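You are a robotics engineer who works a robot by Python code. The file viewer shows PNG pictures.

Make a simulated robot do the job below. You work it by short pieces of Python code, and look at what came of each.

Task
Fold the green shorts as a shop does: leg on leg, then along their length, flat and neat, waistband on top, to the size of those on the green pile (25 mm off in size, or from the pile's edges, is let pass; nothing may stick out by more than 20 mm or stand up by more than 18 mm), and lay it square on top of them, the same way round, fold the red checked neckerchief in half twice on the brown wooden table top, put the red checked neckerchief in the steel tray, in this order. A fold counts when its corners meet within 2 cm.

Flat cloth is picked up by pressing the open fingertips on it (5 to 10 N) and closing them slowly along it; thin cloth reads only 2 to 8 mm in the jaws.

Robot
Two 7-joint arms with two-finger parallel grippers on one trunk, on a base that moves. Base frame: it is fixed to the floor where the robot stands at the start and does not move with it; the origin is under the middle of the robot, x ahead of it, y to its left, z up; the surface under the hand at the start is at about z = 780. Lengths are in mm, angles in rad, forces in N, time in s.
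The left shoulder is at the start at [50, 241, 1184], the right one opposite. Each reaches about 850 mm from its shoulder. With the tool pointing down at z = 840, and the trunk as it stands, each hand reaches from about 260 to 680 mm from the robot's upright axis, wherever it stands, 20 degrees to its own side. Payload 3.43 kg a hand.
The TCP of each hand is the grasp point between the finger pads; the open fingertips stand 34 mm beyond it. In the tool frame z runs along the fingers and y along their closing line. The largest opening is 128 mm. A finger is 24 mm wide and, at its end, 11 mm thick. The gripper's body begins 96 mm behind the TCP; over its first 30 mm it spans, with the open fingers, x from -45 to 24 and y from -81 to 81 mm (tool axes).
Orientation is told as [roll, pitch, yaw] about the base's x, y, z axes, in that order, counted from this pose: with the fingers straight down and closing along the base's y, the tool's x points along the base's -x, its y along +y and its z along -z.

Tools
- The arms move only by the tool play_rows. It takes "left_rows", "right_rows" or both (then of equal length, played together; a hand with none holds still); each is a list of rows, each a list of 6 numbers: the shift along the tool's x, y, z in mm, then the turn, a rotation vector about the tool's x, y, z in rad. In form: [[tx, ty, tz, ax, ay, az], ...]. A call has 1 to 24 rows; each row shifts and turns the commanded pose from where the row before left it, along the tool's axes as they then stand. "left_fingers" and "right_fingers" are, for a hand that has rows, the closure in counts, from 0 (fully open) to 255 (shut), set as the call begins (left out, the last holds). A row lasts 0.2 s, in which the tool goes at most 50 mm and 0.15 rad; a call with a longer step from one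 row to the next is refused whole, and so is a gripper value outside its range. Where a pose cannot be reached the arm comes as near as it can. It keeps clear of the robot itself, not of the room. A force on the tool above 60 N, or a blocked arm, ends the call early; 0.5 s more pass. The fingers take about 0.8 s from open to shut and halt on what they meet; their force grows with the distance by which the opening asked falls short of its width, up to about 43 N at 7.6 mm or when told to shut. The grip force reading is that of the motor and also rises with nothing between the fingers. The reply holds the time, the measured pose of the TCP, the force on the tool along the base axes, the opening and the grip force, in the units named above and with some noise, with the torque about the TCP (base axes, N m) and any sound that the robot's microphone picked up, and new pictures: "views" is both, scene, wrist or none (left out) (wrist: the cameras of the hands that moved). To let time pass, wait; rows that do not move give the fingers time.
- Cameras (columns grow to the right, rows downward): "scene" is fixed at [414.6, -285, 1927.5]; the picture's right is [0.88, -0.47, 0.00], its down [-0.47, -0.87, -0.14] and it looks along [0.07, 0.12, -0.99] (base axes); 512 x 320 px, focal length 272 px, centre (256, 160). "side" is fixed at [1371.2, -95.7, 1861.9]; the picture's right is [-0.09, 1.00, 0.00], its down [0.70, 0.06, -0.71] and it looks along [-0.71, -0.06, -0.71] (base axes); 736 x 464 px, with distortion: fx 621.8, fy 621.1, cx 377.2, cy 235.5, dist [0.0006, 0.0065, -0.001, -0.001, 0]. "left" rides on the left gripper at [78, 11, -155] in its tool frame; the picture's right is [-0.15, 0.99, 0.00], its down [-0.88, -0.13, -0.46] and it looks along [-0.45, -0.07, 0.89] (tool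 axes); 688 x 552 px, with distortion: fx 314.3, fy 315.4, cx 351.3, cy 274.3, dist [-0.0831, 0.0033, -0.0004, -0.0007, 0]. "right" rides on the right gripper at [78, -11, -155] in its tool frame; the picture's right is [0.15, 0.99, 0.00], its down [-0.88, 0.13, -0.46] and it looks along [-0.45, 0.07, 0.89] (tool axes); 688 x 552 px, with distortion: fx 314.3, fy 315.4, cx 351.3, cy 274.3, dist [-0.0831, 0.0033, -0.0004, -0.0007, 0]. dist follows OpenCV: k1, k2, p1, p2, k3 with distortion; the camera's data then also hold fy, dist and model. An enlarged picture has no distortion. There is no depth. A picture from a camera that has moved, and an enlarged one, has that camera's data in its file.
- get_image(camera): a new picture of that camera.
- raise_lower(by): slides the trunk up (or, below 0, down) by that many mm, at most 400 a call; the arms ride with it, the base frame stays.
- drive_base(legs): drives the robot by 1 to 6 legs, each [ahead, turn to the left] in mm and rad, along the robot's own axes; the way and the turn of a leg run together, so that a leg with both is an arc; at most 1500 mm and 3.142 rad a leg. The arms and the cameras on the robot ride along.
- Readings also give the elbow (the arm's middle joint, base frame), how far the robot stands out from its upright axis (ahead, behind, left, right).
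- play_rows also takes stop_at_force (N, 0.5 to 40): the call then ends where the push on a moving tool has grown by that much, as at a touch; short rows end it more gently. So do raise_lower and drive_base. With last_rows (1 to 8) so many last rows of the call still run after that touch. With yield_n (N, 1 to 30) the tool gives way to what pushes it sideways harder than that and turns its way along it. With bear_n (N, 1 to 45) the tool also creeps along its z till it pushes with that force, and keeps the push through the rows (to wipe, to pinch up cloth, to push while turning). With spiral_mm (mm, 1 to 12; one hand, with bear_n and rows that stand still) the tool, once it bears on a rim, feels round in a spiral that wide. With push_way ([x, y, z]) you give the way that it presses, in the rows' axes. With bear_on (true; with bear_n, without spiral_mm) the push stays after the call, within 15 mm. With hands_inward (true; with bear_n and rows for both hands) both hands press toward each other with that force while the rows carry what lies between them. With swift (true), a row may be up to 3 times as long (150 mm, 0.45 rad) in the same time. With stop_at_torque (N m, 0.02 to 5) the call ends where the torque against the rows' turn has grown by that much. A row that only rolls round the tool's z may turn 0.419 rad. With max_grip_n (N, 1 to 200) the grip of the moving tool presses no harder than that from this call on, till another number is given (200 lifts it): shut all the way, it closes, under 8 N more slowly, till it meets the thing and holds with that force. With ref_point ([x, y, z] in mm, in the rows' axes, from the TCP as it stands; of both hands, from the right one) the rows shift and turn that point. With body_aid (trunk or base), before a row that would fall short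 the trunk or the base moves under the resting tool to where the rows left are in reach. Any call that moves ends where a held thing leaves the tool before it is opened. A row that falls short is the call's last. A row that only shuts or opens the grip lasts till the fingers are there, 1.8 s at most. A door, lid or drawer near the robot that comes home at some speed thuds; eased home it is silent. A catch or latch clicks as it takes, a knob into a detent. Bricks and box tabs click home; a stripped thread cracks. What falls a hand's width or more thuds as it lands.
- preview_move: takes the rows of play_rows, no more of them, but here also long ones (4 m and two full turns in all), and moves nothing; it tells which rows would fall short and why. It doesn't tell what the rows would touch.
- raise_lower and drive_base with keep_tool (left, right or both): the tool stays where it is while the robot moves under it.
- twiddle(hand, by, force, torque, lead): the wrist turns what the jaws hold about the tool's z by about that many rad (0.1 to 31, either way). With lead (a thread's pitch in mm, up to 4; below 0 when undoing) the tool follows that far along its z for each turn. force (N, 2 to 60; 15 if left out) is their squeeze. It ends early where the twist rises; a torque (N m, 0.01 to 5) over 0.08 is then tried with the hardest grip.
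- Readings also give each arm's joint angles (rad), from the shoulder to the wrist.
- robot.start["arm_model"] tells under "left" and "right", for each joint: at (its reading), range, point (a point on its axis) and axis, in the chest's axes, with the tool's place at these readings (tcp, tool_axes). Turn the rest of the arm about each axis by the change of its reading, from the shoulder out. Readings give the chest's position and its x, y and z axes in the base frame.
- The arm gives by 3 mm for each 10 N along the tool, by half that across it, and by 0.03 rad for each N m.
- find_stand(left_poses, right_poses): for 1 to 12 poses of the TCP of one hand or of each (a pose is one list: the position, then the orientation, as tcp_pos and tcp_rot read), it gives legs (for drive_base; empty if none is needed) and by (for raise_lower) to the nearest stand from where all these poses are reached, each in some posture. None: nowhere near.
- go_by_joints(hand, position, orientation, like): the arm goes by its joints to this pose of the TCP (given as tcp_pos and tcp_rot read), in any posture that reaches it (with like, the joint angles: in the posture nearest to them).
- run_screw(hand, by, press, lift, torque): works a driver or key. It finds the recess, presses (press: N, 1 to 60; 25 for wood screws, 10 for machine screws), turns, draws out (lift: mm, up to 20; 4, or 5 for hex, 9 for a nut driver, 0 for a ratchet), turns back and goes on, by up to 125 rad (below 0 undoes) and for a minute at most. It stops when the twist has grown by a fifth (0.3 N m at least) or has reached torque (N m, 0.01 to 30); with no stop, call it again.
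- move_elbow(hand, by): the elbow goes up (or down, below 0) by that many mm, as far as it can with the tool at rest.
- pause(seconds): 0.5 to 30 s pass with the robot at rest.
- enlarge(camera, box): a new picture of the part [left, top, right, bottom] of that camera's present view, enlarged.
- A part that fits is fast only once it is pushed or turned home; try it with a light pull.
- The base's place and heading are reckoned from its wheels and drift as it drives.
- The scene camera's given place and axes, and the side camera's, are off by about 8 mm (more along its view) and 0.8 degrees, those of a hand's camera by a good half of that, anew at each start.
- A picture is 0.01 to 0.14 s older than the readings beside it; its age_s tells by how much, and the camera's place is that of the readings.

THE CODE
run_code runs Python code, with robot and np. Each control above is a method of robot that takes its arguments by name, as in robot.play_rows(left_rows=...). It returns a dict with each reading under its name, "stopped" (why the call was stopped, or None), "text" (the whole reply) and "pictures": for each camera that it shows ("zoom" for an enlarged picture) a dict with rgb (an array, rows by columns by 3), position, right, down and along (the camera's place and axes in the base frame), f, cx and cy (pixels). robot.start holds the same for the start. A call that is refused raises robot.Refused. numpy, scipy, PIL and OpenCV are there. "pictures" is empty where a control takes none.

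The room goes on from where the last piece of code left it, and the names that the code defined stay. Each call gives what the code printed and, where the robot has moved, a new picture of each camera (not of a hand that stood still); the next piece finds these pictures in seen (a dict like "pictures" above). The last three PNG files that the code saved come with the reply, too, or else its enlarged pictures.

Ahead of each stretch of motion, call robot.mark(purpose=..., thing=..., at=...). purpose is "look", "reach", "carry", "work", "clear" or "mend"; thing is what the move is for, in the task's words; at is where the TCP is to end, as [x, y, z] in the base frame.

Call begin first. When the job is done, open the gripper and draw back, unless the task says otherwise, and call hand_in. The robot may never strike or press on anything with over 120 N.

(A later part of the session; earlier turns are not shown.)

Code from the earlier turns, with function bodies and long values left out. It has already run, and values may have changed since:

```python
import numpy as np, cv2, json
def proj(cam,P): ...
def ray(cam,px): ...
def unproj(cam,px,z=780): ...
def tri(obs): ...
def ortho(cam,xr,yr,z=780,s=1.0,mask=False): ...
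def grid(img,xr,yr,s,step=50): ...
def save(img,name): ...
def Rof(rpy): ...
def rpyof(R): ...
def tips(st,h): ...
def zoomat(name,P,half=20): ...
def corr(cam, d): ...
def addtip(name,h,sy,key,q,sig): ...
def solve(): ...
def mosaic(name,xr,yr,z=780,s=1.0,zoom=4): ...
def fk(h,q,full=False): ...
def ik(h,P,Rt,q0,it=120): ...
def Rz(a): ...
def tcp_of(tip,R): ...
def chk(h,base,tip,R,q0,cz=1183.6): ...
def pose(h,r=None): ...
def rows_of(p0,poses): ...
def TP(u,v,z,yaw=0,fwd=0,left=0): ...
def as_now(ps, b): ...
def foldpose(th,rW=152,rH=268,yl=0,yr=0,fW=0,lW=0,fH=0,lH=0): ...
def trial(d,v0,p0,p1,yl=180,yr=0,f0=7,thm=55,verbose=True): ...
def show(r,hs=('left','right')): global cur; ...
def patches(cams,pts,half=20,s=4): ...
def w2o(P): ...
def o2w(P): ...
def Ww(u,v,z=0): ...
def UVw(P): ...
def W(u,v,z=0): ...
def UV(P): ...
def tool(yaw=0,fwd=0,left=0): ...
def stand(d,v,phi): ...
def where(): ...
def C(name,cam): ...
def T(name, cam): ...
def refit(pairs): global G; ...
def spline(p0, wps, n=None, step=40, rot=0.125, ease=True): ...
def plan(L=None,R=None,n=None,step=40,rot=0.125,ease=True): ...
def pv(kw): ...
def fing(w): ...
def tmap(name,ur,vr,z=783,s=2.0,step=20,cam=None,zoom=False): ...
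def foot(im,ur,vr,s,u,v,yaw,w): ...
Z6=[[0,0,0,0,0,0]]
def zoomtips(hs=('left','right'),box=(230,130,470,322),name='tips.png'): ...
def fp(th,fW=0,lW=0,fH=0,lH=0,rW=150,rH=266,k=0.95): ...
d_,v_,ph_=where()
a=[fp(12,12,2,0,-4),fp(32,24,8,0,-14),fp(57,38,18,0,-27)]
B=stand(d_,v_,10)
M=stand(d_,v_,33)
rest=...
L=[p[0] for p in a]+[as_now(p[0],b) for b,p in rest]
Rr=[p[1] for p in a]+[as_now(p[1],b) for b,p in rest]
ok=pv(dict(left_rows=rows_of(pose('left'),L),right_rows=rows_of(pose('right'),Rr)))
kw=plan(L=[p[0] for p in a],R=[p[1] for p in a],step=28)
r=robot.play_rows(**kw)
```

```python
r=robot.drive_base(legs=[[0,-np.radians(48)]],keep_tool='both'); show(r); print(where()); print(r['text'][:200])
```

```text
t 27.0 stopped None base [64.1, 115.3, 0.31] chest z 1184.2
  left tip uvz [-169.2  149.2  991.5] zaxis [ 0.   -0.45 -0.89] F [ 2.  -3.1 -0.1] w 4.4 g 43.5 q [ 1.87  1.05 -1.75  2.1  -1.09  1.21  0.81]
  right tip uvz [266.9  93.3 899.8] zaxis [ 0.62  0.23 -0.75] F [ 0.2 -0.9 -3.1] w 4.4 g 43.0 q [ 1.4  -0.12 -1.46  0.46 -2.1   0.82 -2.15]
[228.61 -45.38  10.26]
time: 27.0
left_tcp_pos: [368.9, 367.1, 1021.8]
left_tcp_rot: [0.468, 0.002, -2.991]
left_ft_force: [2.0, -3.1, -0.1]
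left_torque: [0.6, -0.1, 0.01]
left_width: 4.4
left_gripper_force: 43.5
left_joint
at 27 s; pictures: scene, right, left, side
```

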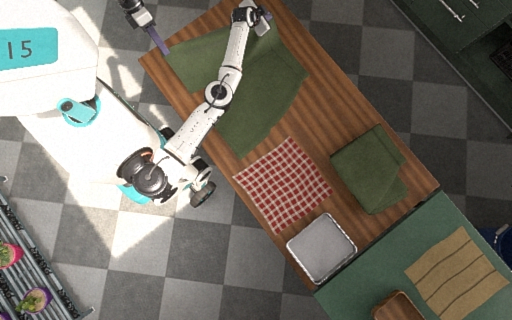

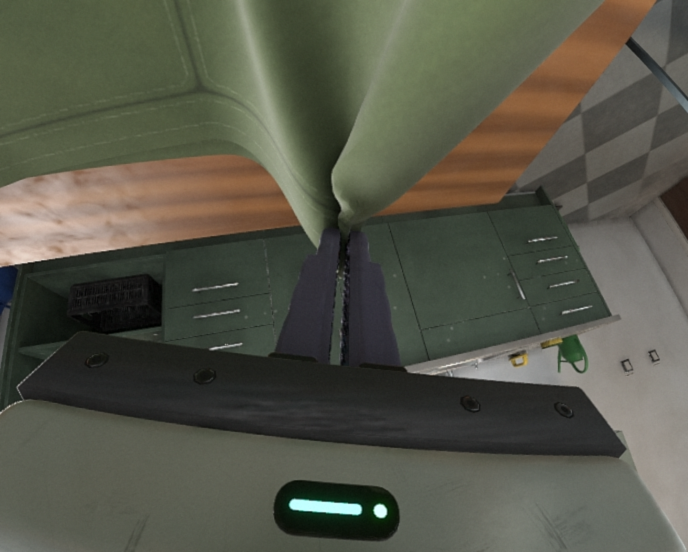

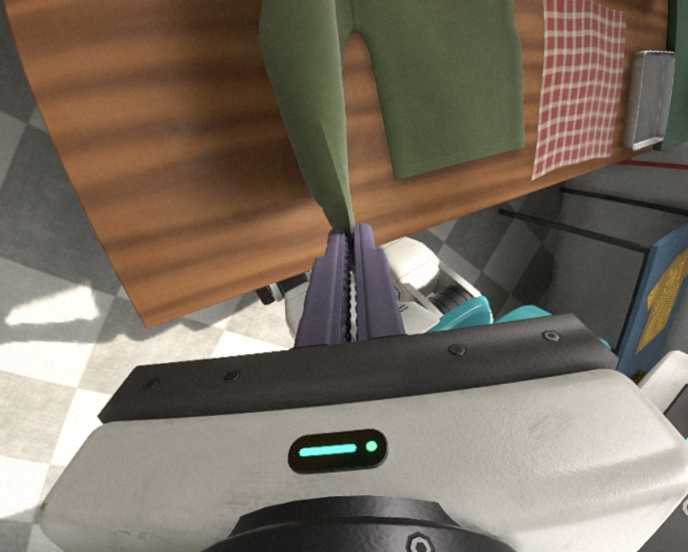

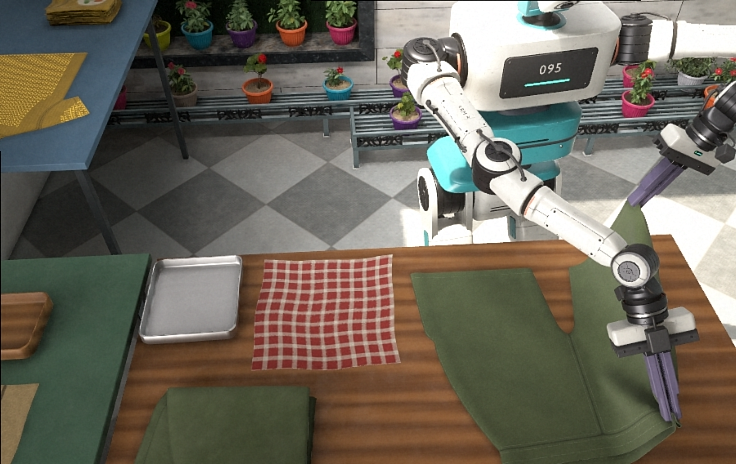

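```python
refit([(Ww(-165.6,143.9)[:2],Ww(-169.2,149.2)[:2]),(Ww(269.6,80.7)[:2],Ww(266.9,93.3)[:2]),(Ww(-504.3,-44.7)[:2],Ww(-504.6,-45.4)[:2])])
known={'tcorner':(231.5,525,778),'nNL':(357.9,-148.4,780),'nNR':(401,-447.1,780),'Rin':(374.5,169.7,783),'Rout':(417,-108.8,785),'crotch':(555.5,232,782),'junc':(782,267.1,783.5)}
save(patches([(n,seen[n]) for n in ('left','right','scene','side')],known),'chk.png')
UR=(-300,340);VR=(-380,200)
save(np.hstack([tmap('scene',UR,VR,783,1.3,50,zoom=4),tmap('side',UR,VR,783,1.3,50,zoom=3)]),'map.png')
print(where())
```

```text
G [0.28 3.08] -0.12 res [-0.  -0.1  0.1  0.1 -0.1  0.1]
[228.27 -44.75   9.28]
at 28 s; pictures: chk.png, map.png
```

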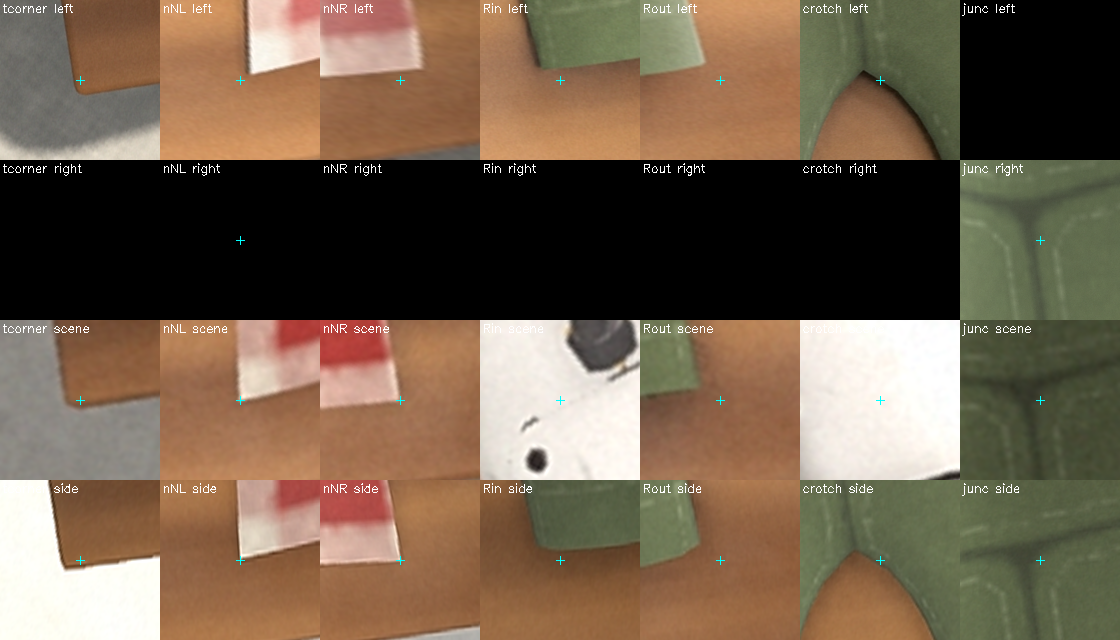

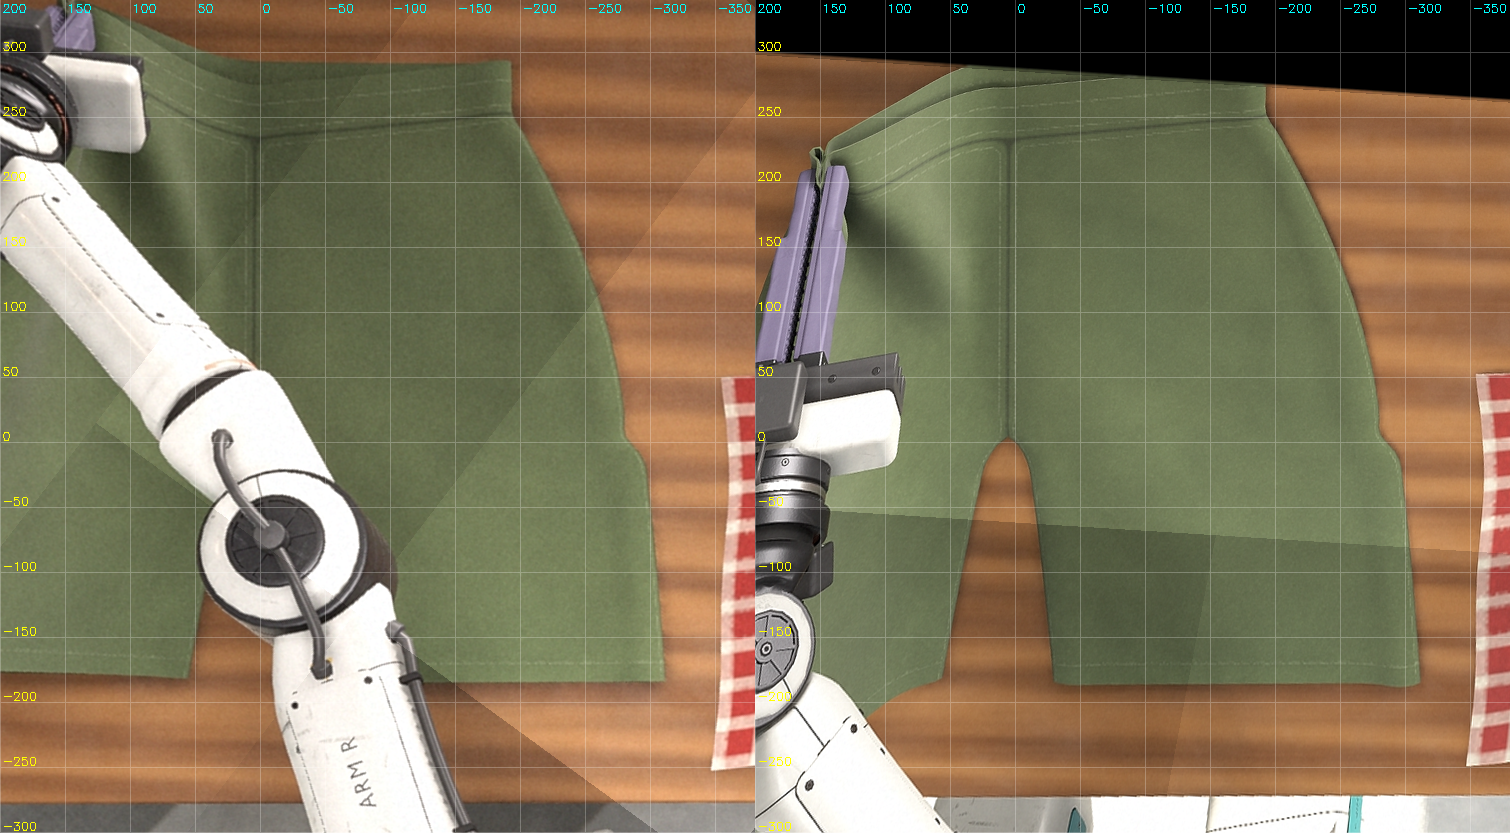

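```python
def fp(th,fW=0,lW=0,fH=0,lH=0,rW=147,rH=263,k=0.96,c=5):
    t=np.radians(th)
    return TP(-164,c+rH*np.cos(t),785+rH*np.sin(t)*k,180,fH,lH),TP(270,c+rW*np.cos(t),787+rW*np.sin(t)*k,0,fW,lW)
a=[fp(75,37,18,0,-25),fp(95,36,18,0,-24),fp(120,34,19,0,-24),fp(145,31,20,0,-25),fp(166,29,20,0,-27)]
kw=plan(L=[p[0] for p in a],R=[p[1] for p in a],step=30)
if pv(kw):
    r=robot.play_rows(**kw); show(r)
    save(np.hstack([tmap('scene',UR,VR,787,1.3,50,zoom=4),tmap('side',UR,VR,787,1.3,50,zoom=3)]),'map.png')
```

```text
preview 20 rows 29.8 0.014 every row is in reach
t 32.3 stopped None base [64.1, 115.3, 0.31] chest z 1184.4
  left tip uvz [-163.8 -250.   846.3] zaxis [ 0.   -0.45 -0.89] F [-0.7  0.1  2. ] w 4.4 g 42.7 q [ 1.66 -0.27 -1.97  1.49 -1.43  0.69  1.55]
  right tip uvz [ 269.6 -137.8  820.7] zaxis [ 0.49  0.3  -0.82] F [-1.6 -1.4  0.5] w 4.4 g 43.2 q [ 1.24  0.45 -1.37  0.81 -1.79  0.81 -2.55]
at 32 s; pictures: scene, right, left, side, map.png
```

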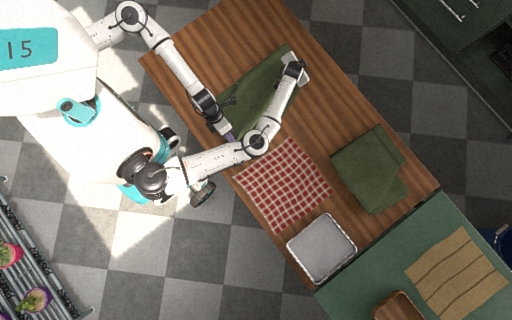

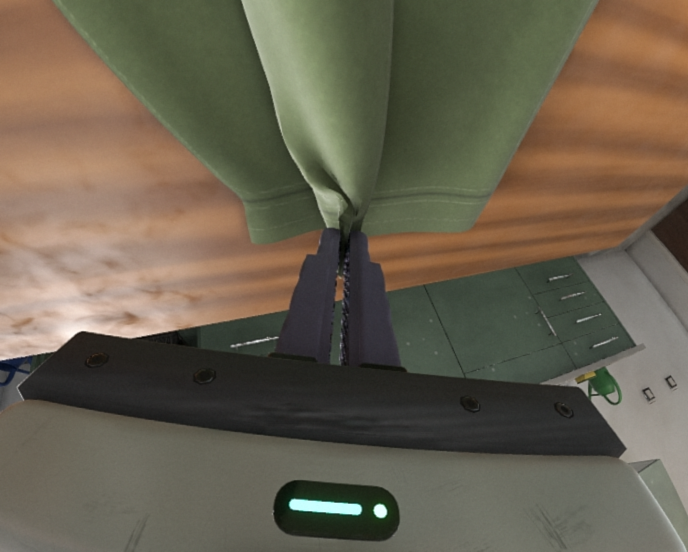

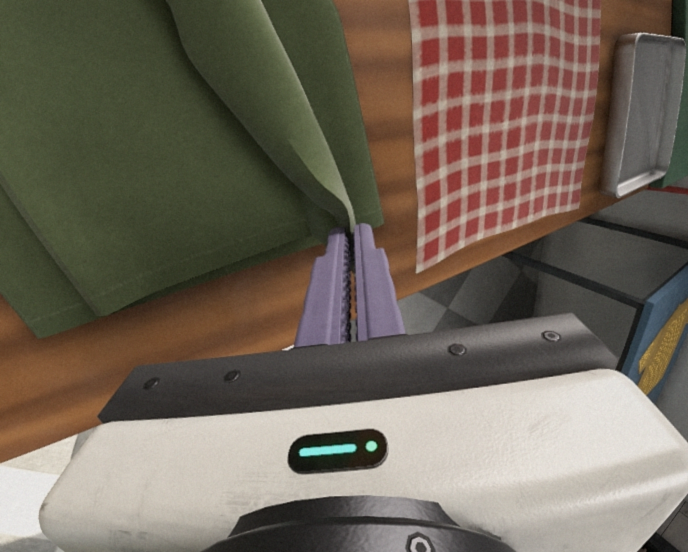

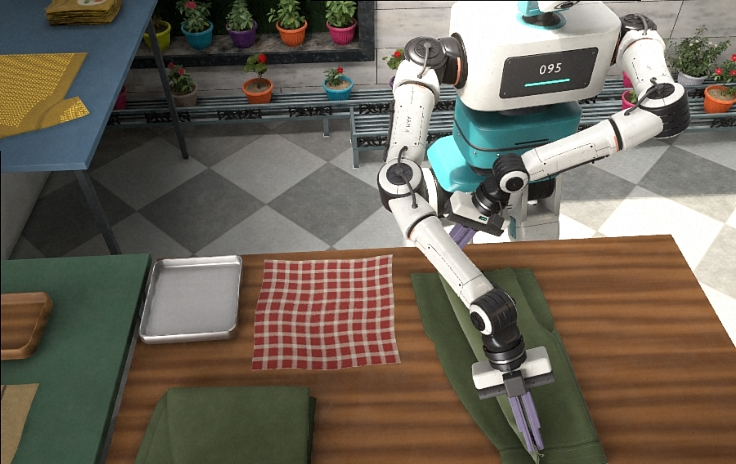

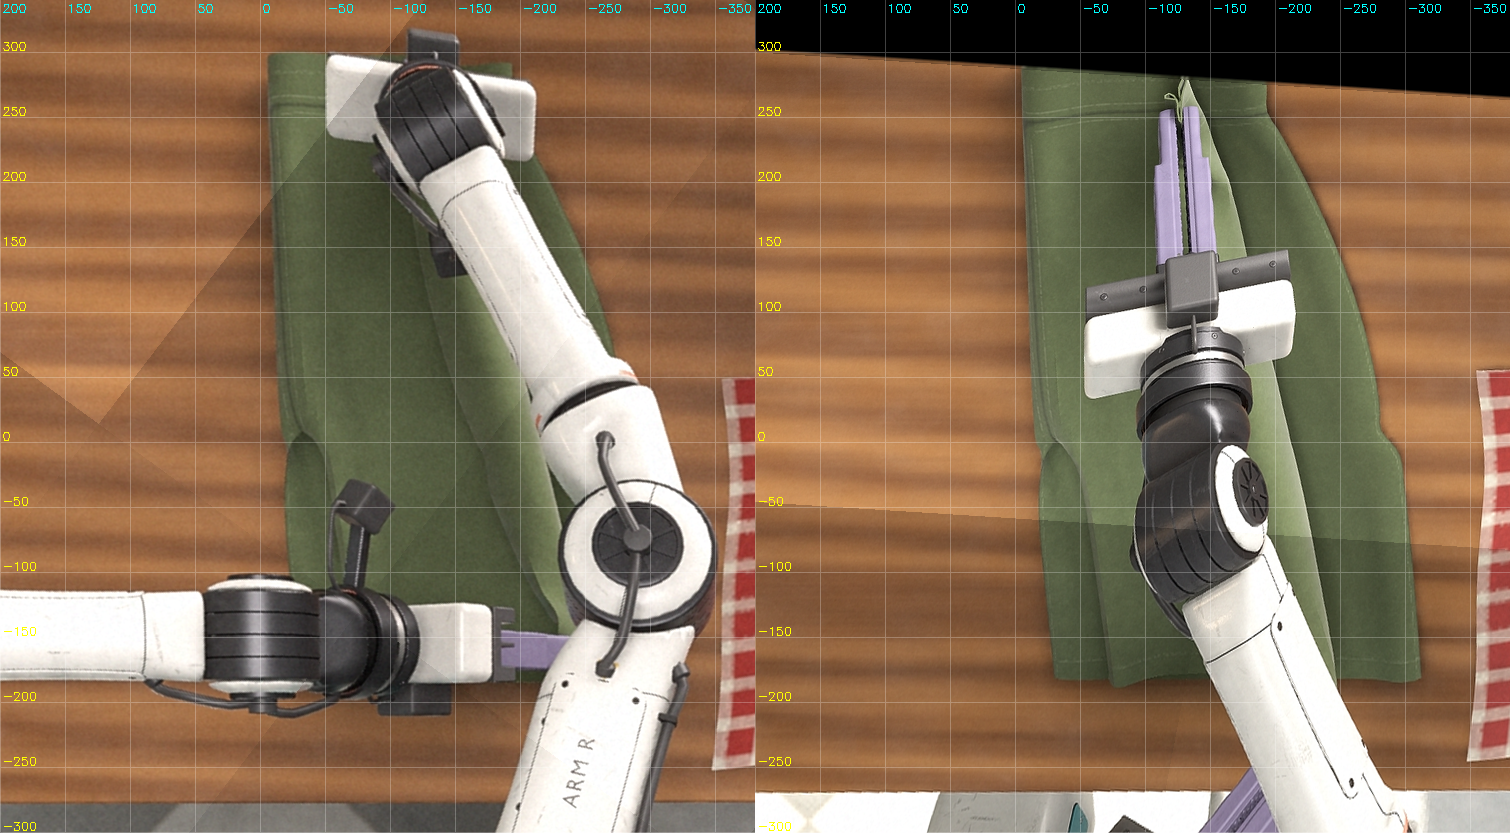

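```python
def two(vH,zH,vW,zW,fW,lW,lH):
    return TP(-164,vH,zH,180,0,lH),TP(270,vW,zW,0,fW,lW)
up=[two(-140,955,-75,875,33,15,-25),two(-25,1045,-15,928,37,12,-24),two(15,1040,12,927,37,12,-24)]
dn=[two(-60,985,-32,900,35,8,-24),two(-150,900,-85,850,33,4,-25),two(-228,828,-125,812,31,0,-27)]
kw=plan(L=[p[0] for p in up],R=[p[1] for p in up],step=30)
full={k:v+rows_of(up[-1][i],[p[i] for p in dn]+[two(-255,800,-142,797,30,0,-27)[i],two(-320,805,-230,795,30,0,-40)[i]]) for i,(k,v) in enumerate(kw.items())}
pv(full)
if pv(kw):
    robot.mark(purpose='mend',thing='green shorts',at=list(two(-255,800,-142,797,30,0,-27)[0][0]))
    r=robot.play_rows(**kw); show(r)
    save(np.hstack([tmap('scene',UR,VR,785,1.3,50,zoom=4),tmap('side',UR,VR,785,1.3,50,zoom=3)]),'map.png')
```

```text
preview 19 rows 123.6 0.227 every row is in reach
preview 14 rows 31.1 0.021 every row is in reach
t 35.7 stopped None base [64.1, 115.3, 0.31] chest z 1184.8
  left tip uvz [-162.7   15.3 1038.9] zaxis [-0.01 -0.41 -0.91] F [ 1.9 -1.6  0.4] w 4.4 g 42.8 q [ 1.98  0.61 -1.69  2.02 -1.06  1.15  1.19]
  right tip uvz [270.2  12.  927.8] zaxis [ 0.6   0.17 -0.78] F [-1.7 -0.8 -2.3] w 4.4 g 43.2 q [ 1.46  0.1  -1.5   0.76 -2.08  0.98 -2.13]
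at 37 s; pictures: scene, right, left, side, map.png
```

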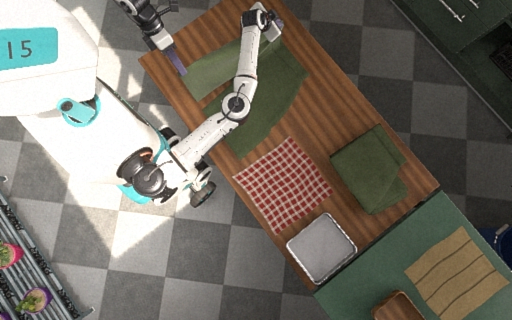

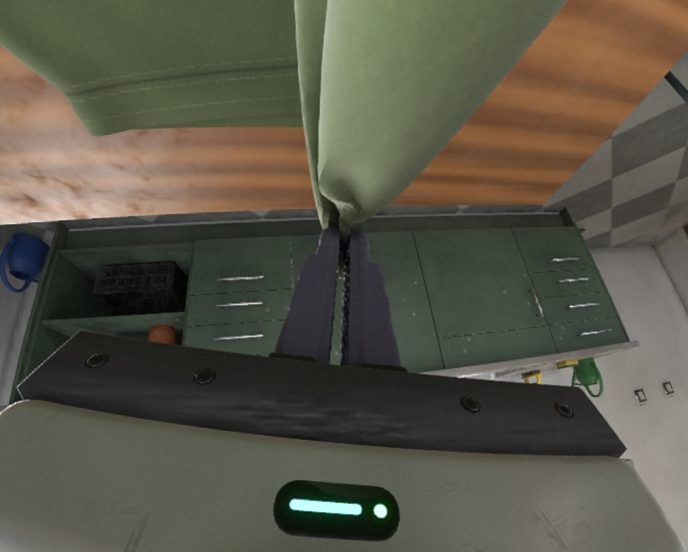

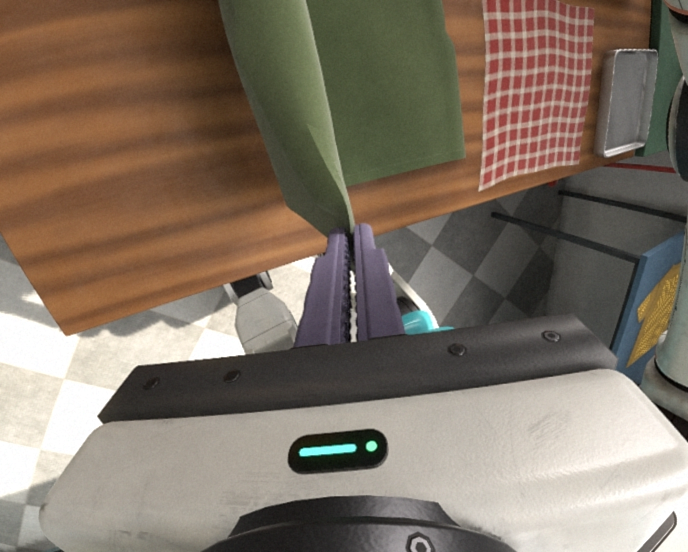

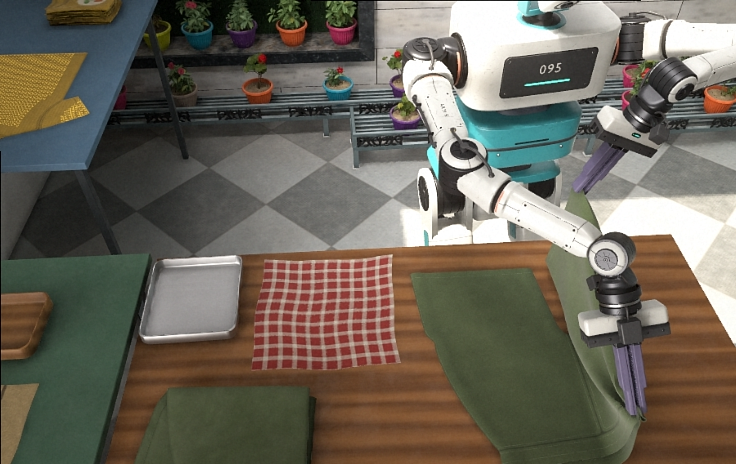

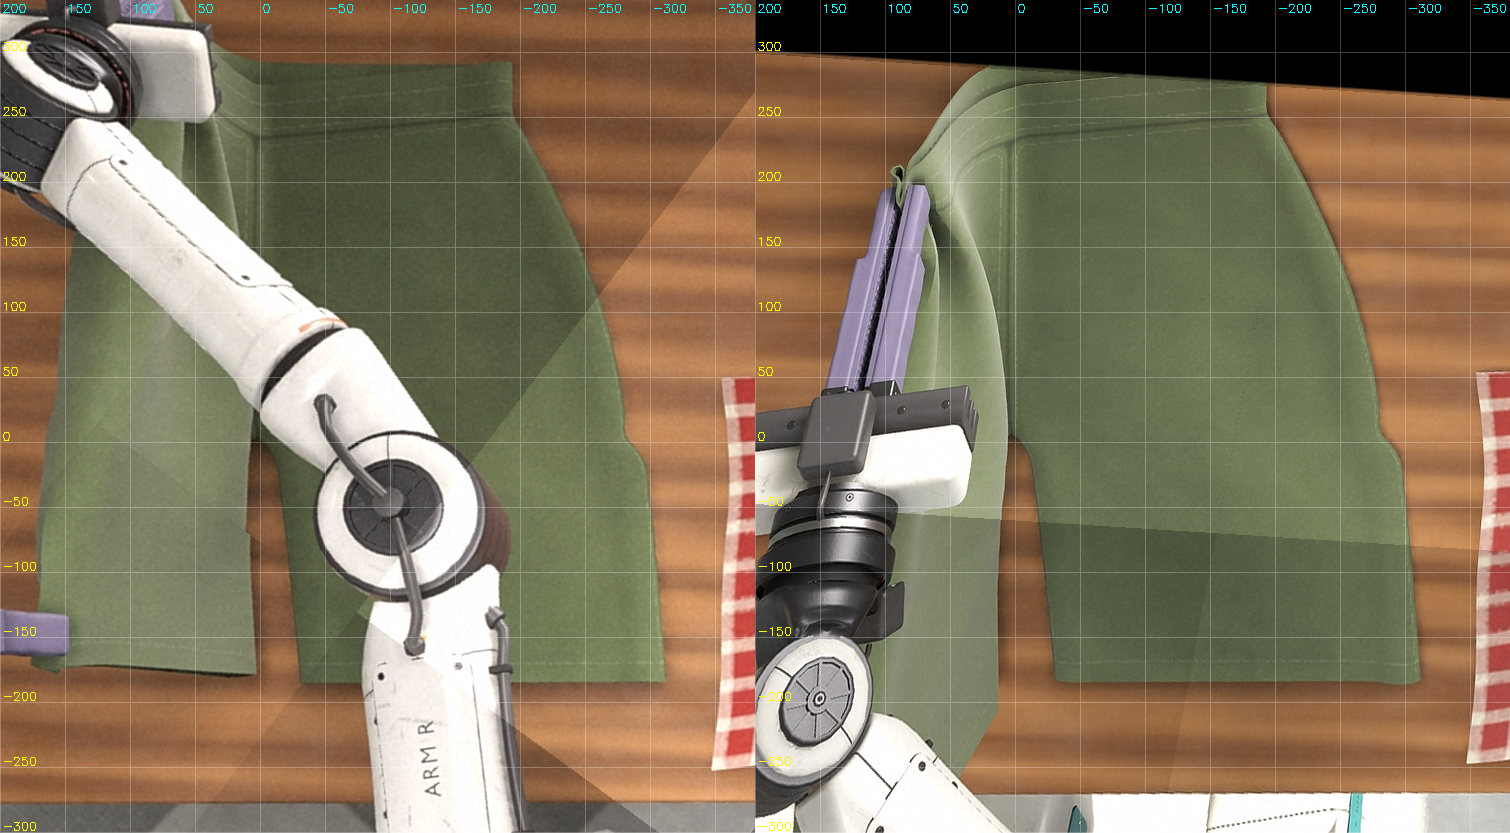

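```python
dn=[two(-40,1016,-20,918,36,10,-24),two(-100,958,-52,890,35,8,-24),two(-170,887,-92,850,33,4,-25),two(-228,825,-125,813,31,0,-27)]
kw=plan(L=[p[0] for p in dn],R=[p[1] for p in dn],step=26)
if pv(kw):
    robot.mark(purpose='work',thing='green shorts',at=list(two(-255,800,-142,797,30,0,-27)[0][0]))
    r=robot.play_rows(**kw); show(r)
    UR=(-230,340);VR=(-380,60)
    save(np.hstack([tmap('scene',UR,VR,787,1.6,50,zoom=4),tmap('side',UR,VR,787,1.6,50,zoom=3)]),'map.png')
    zoomtips(box=(150,20,520,317))
```

```text
preview 16 rows 24.1 0.019 every row is in reach
t 41.9 stopped None base [64.1, 115.3, 0.31] chest z 1184.8
  left tip uvz [-164.1 -229.1  825.3] zaxis [ 0.   -0.45 -0.89] F [-1.2  0.5  1.7] w 4.4 g 43.0 q [ 1.62 -0.22 -2.    1.54 -1.5   0.66  1.56]
  right tip uvz [ 270.  -125.1  812.6] zaxis [ 0.52 -0.   -0.86] F [ 0.3  0.6 -1.9] w 4.4 g 43.2 q [ 1.33  0.25 -1.59  0.72 -2.06  0.94 -2.33]
at 42 s; pictures: scene, right, left, side, map.png, tips.png
```

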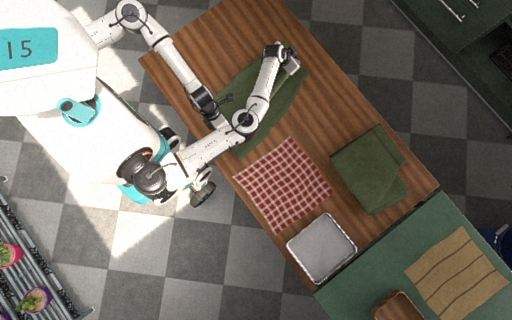

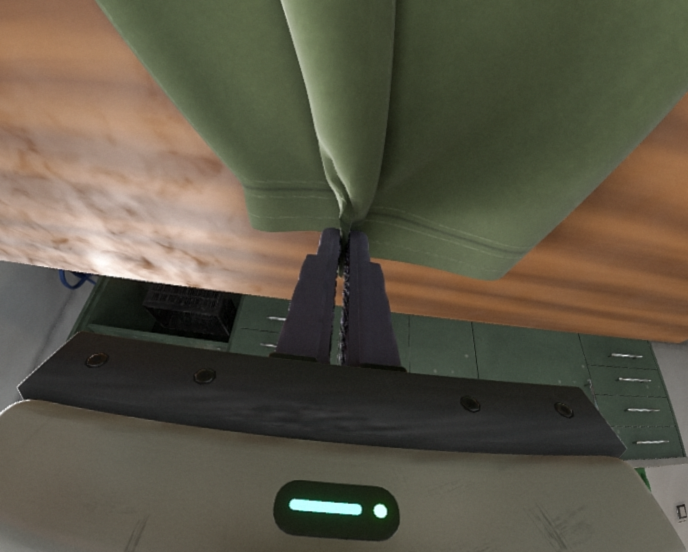

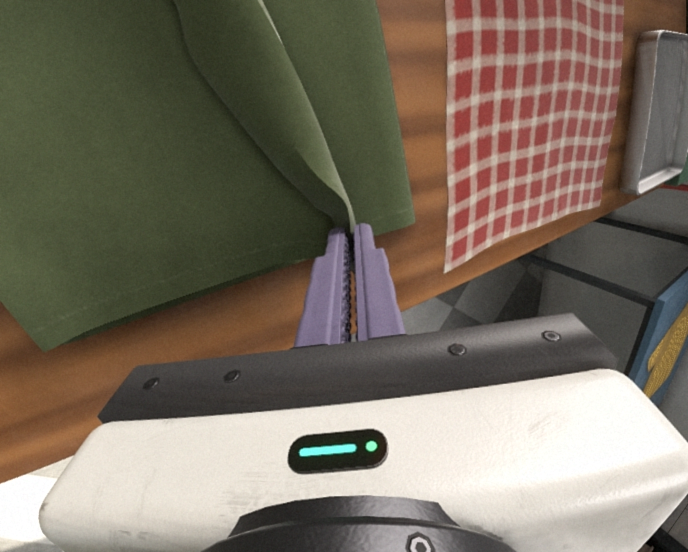

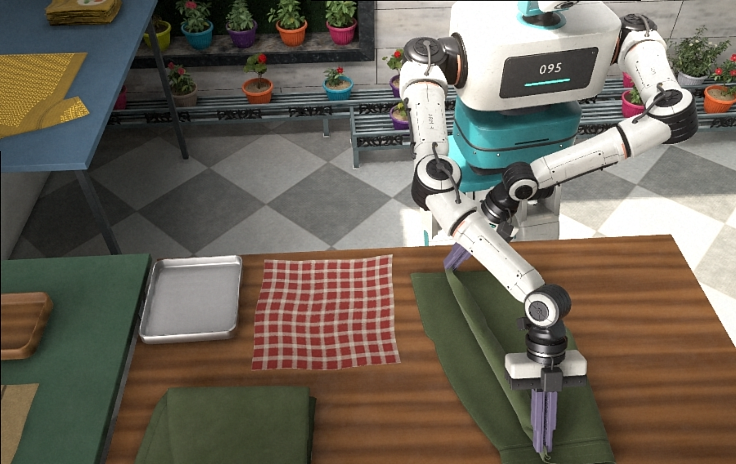

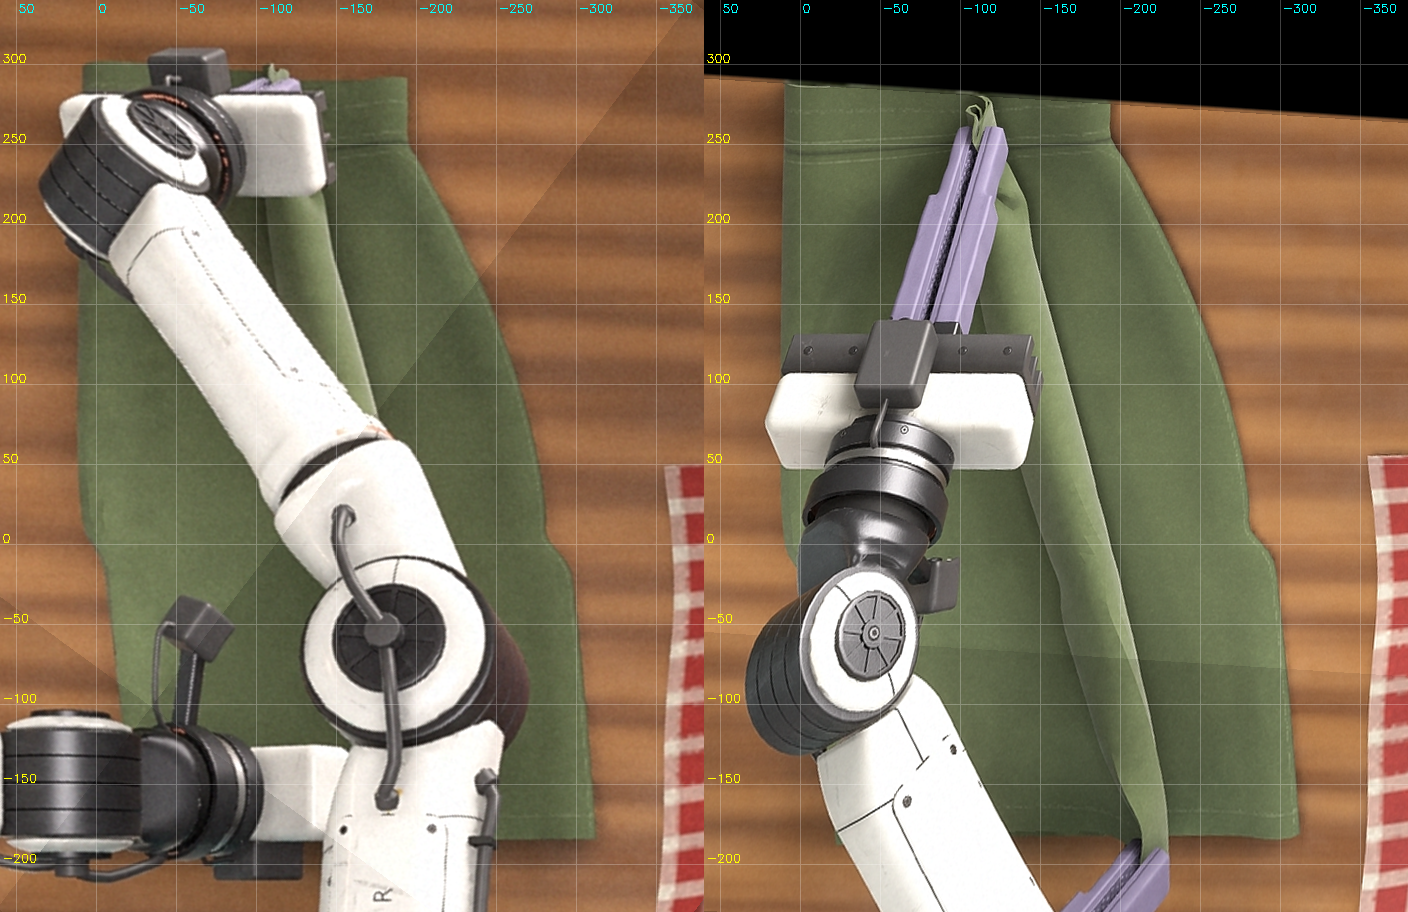

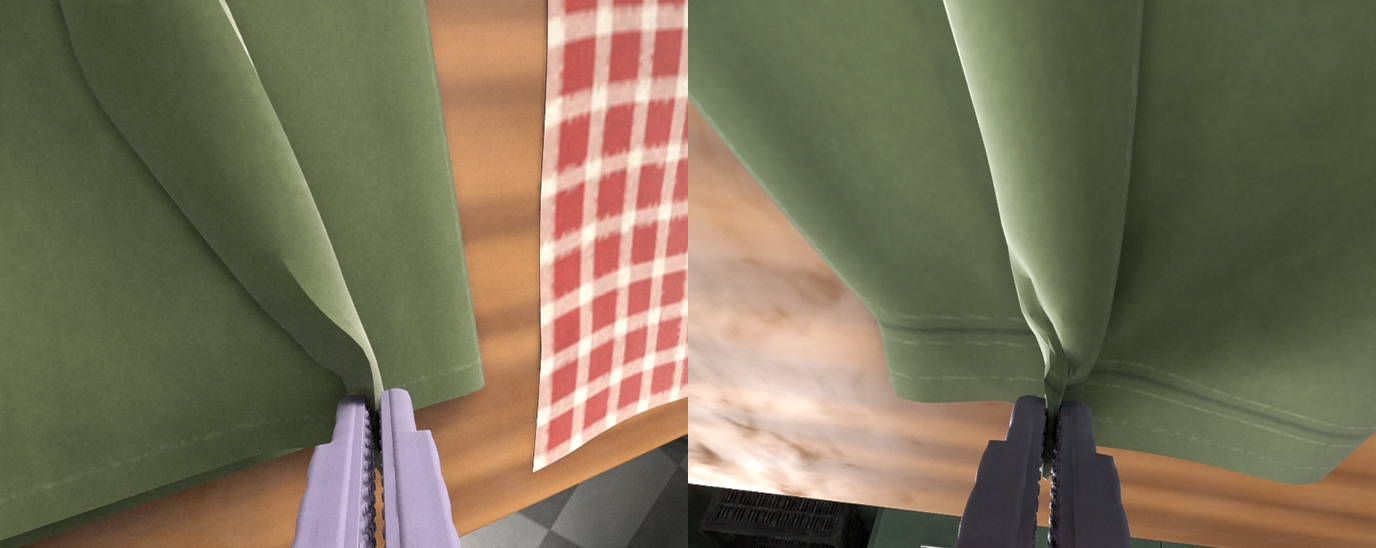

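```python
p=two(-255,806,-147,798,30,0,-27)
kw=plan(L=[p[0]],R=[p[1]],n=4)
r=robot.play_rows(**kw); show(r)
r=robot.play_rows(left_rows=Z6*3,right_rows=Z6*3,left_fingers=fing(46),right_fingers=fing(56)); show(r)
save(np.hstack([tmap('scene',UR,VR,787,1.6,50,zoom=4),tmap('side',UR,VR,787,1.6,50,zoom=3)]),'map.png')
zoomtips(box=(150,20,520,317))
```

```text
t 43.2 stopped None base [64.1, 115.3, 0.31] chest z 1184.9
  left tip uvz [-163.8 -254.1  806.7] zaxis [ 0.   -0.46 -0.89] F [2.8 0.  1.6] w 4.4 g 42.9 q [ 1.56 -0.3  -2.02  1.42 -1.49  0.66  1.53]
  right tip uvz [ 269.9 -145.2  801. ] zaxis [ 0.5   0.   -0.86] F [-0.3  0.6  1.6] w 4.4 g 43.2 q [ 1.31  0.28 -1.58  0.7  -2.04  0.91 -2.38]
t 45.4 stopped None base [64.1, 115.3, 0.31] chest z 1184.8
  left tip uvz [-164.2 -254.6  806.9] zaxis [ 0.   -0.46 -0.89] F [ 1.  -1.3  1.4] w 46.2 g 0.2 q [ 1.56 -0.3  -2.02  1.42 -1.5   0.66  1.54]
  right tip uvz [ 270.3 -145.2  801.4] zaxis [ 0.5   0.01 -0.87] F [ 0.5 -1.1 -1.7] w 56.0 g 0.1 q [ 1.31  0.28 -1.57  0.7  -2.03  0.92 -2.38]
at 45 s; pictures: scene, right, left, side, map.png, tips.png
```

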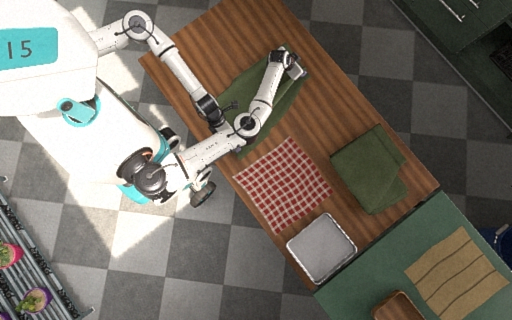

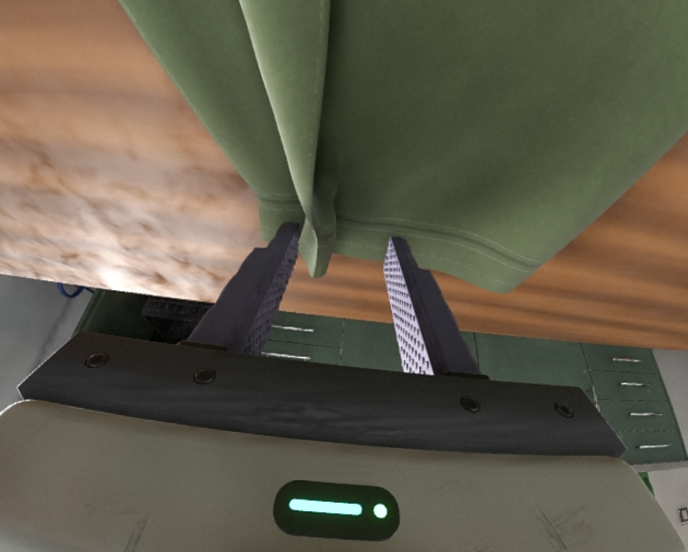

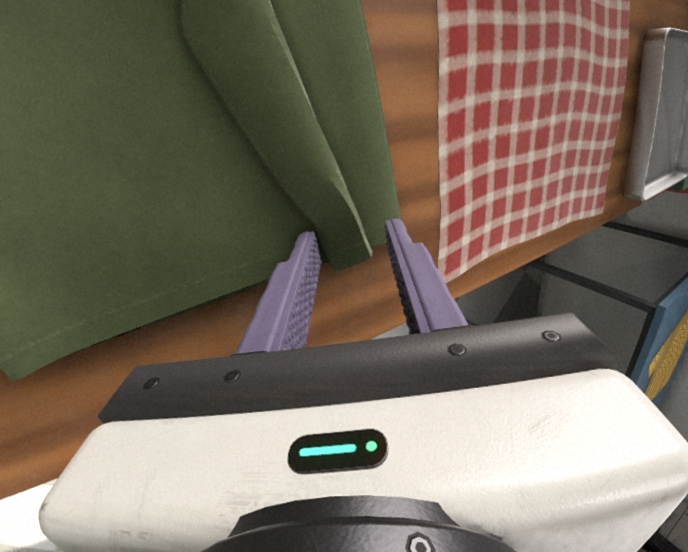

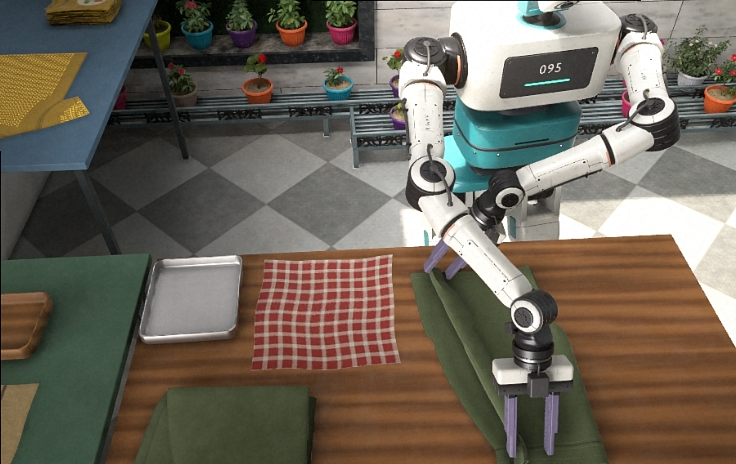

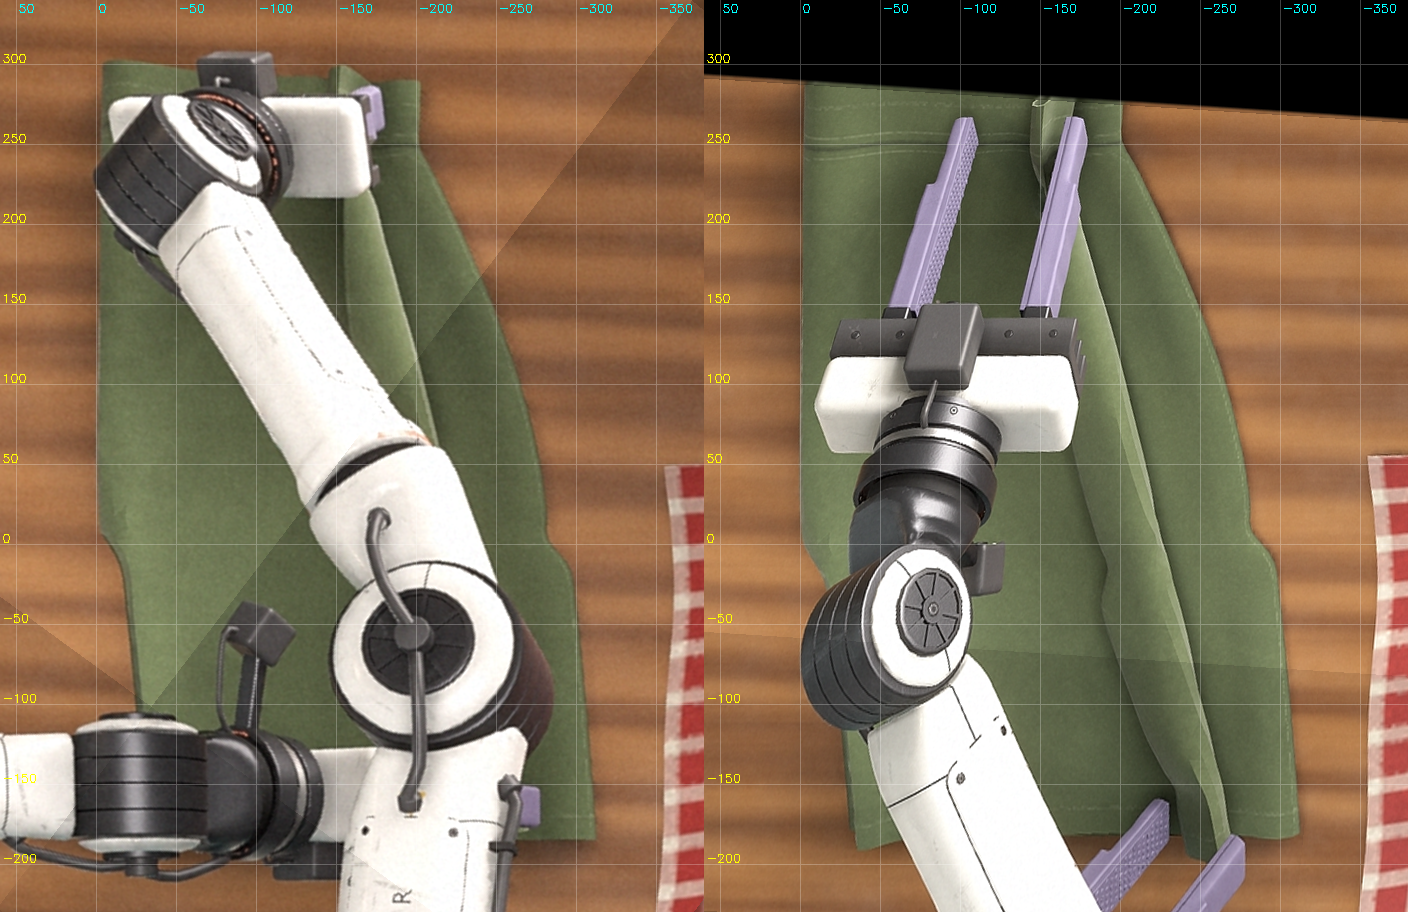

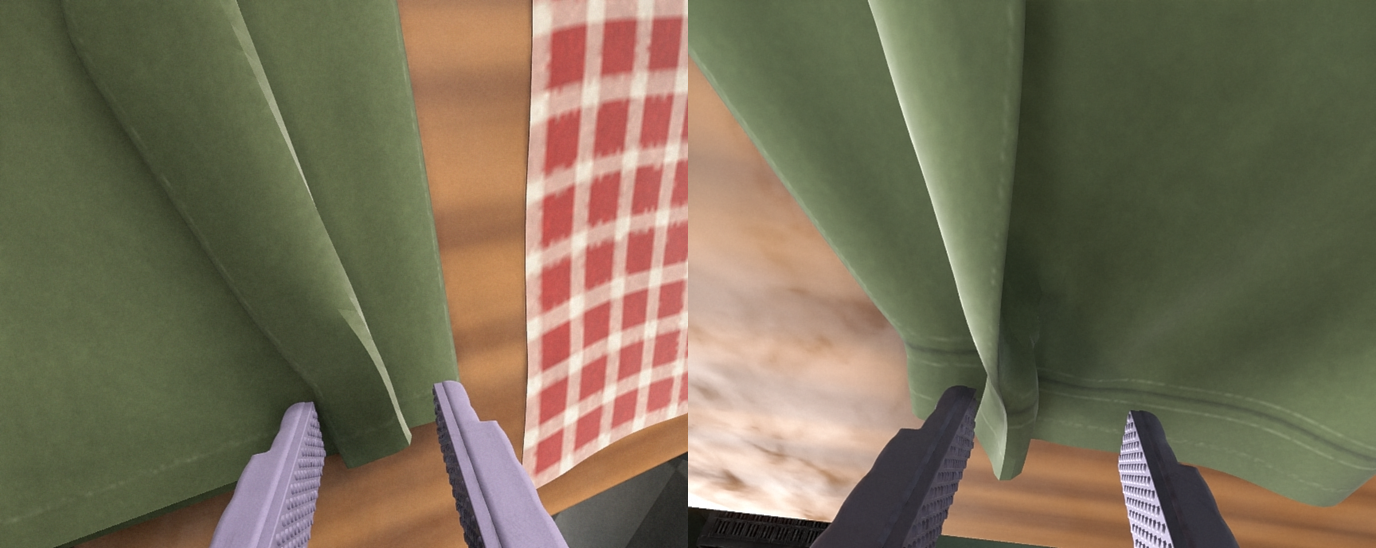

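```python
L=[TP(-160,-285,809.5,180,0,-33),TP(-156,-318,813,180,0,-40)]
R=[TP(264,-180,798,0,29,0),TP(256,-222,799,0,28,0)]
kw=plan(L=L,R=R,n=8)
if pv(kw):
    r=robot.play_rows(**kw); show(r)
    save(np.hstack([tmap('scene',UR,VR,787,1.6,50,zoom=4),tmap('side',UR,VR,787,1.6,50,zoom=3)]),'map.png')
```

```text
preview 8 rows 11.3 0.032 every row is in reach
t 47.4 stopped None base [64.1, 115.3, 0.31] chest z 1184.4
  left tip uvz [-156.1 -317.8  812.8] zaxis [-0.01 -0.64 -0.77] F [-2.  -1.5 -0.4] w 46.2 g 0.0 q [ 1.35 -0.3  -1.91  1.29 -1.59  0.56  1.4 ]
  right tip uvz [ 256.2 -223.1  796.1] zaxis [ 0.47 -0.01 -0.88] F [ 0.7 -0.1 -2.3] w 56.0 g 0.2 q [ 1.3   0.49 -1.57  0.88 -2.    0.93 -2.44]
at 48 s; pictures: scene, right, left, side, map.png
```

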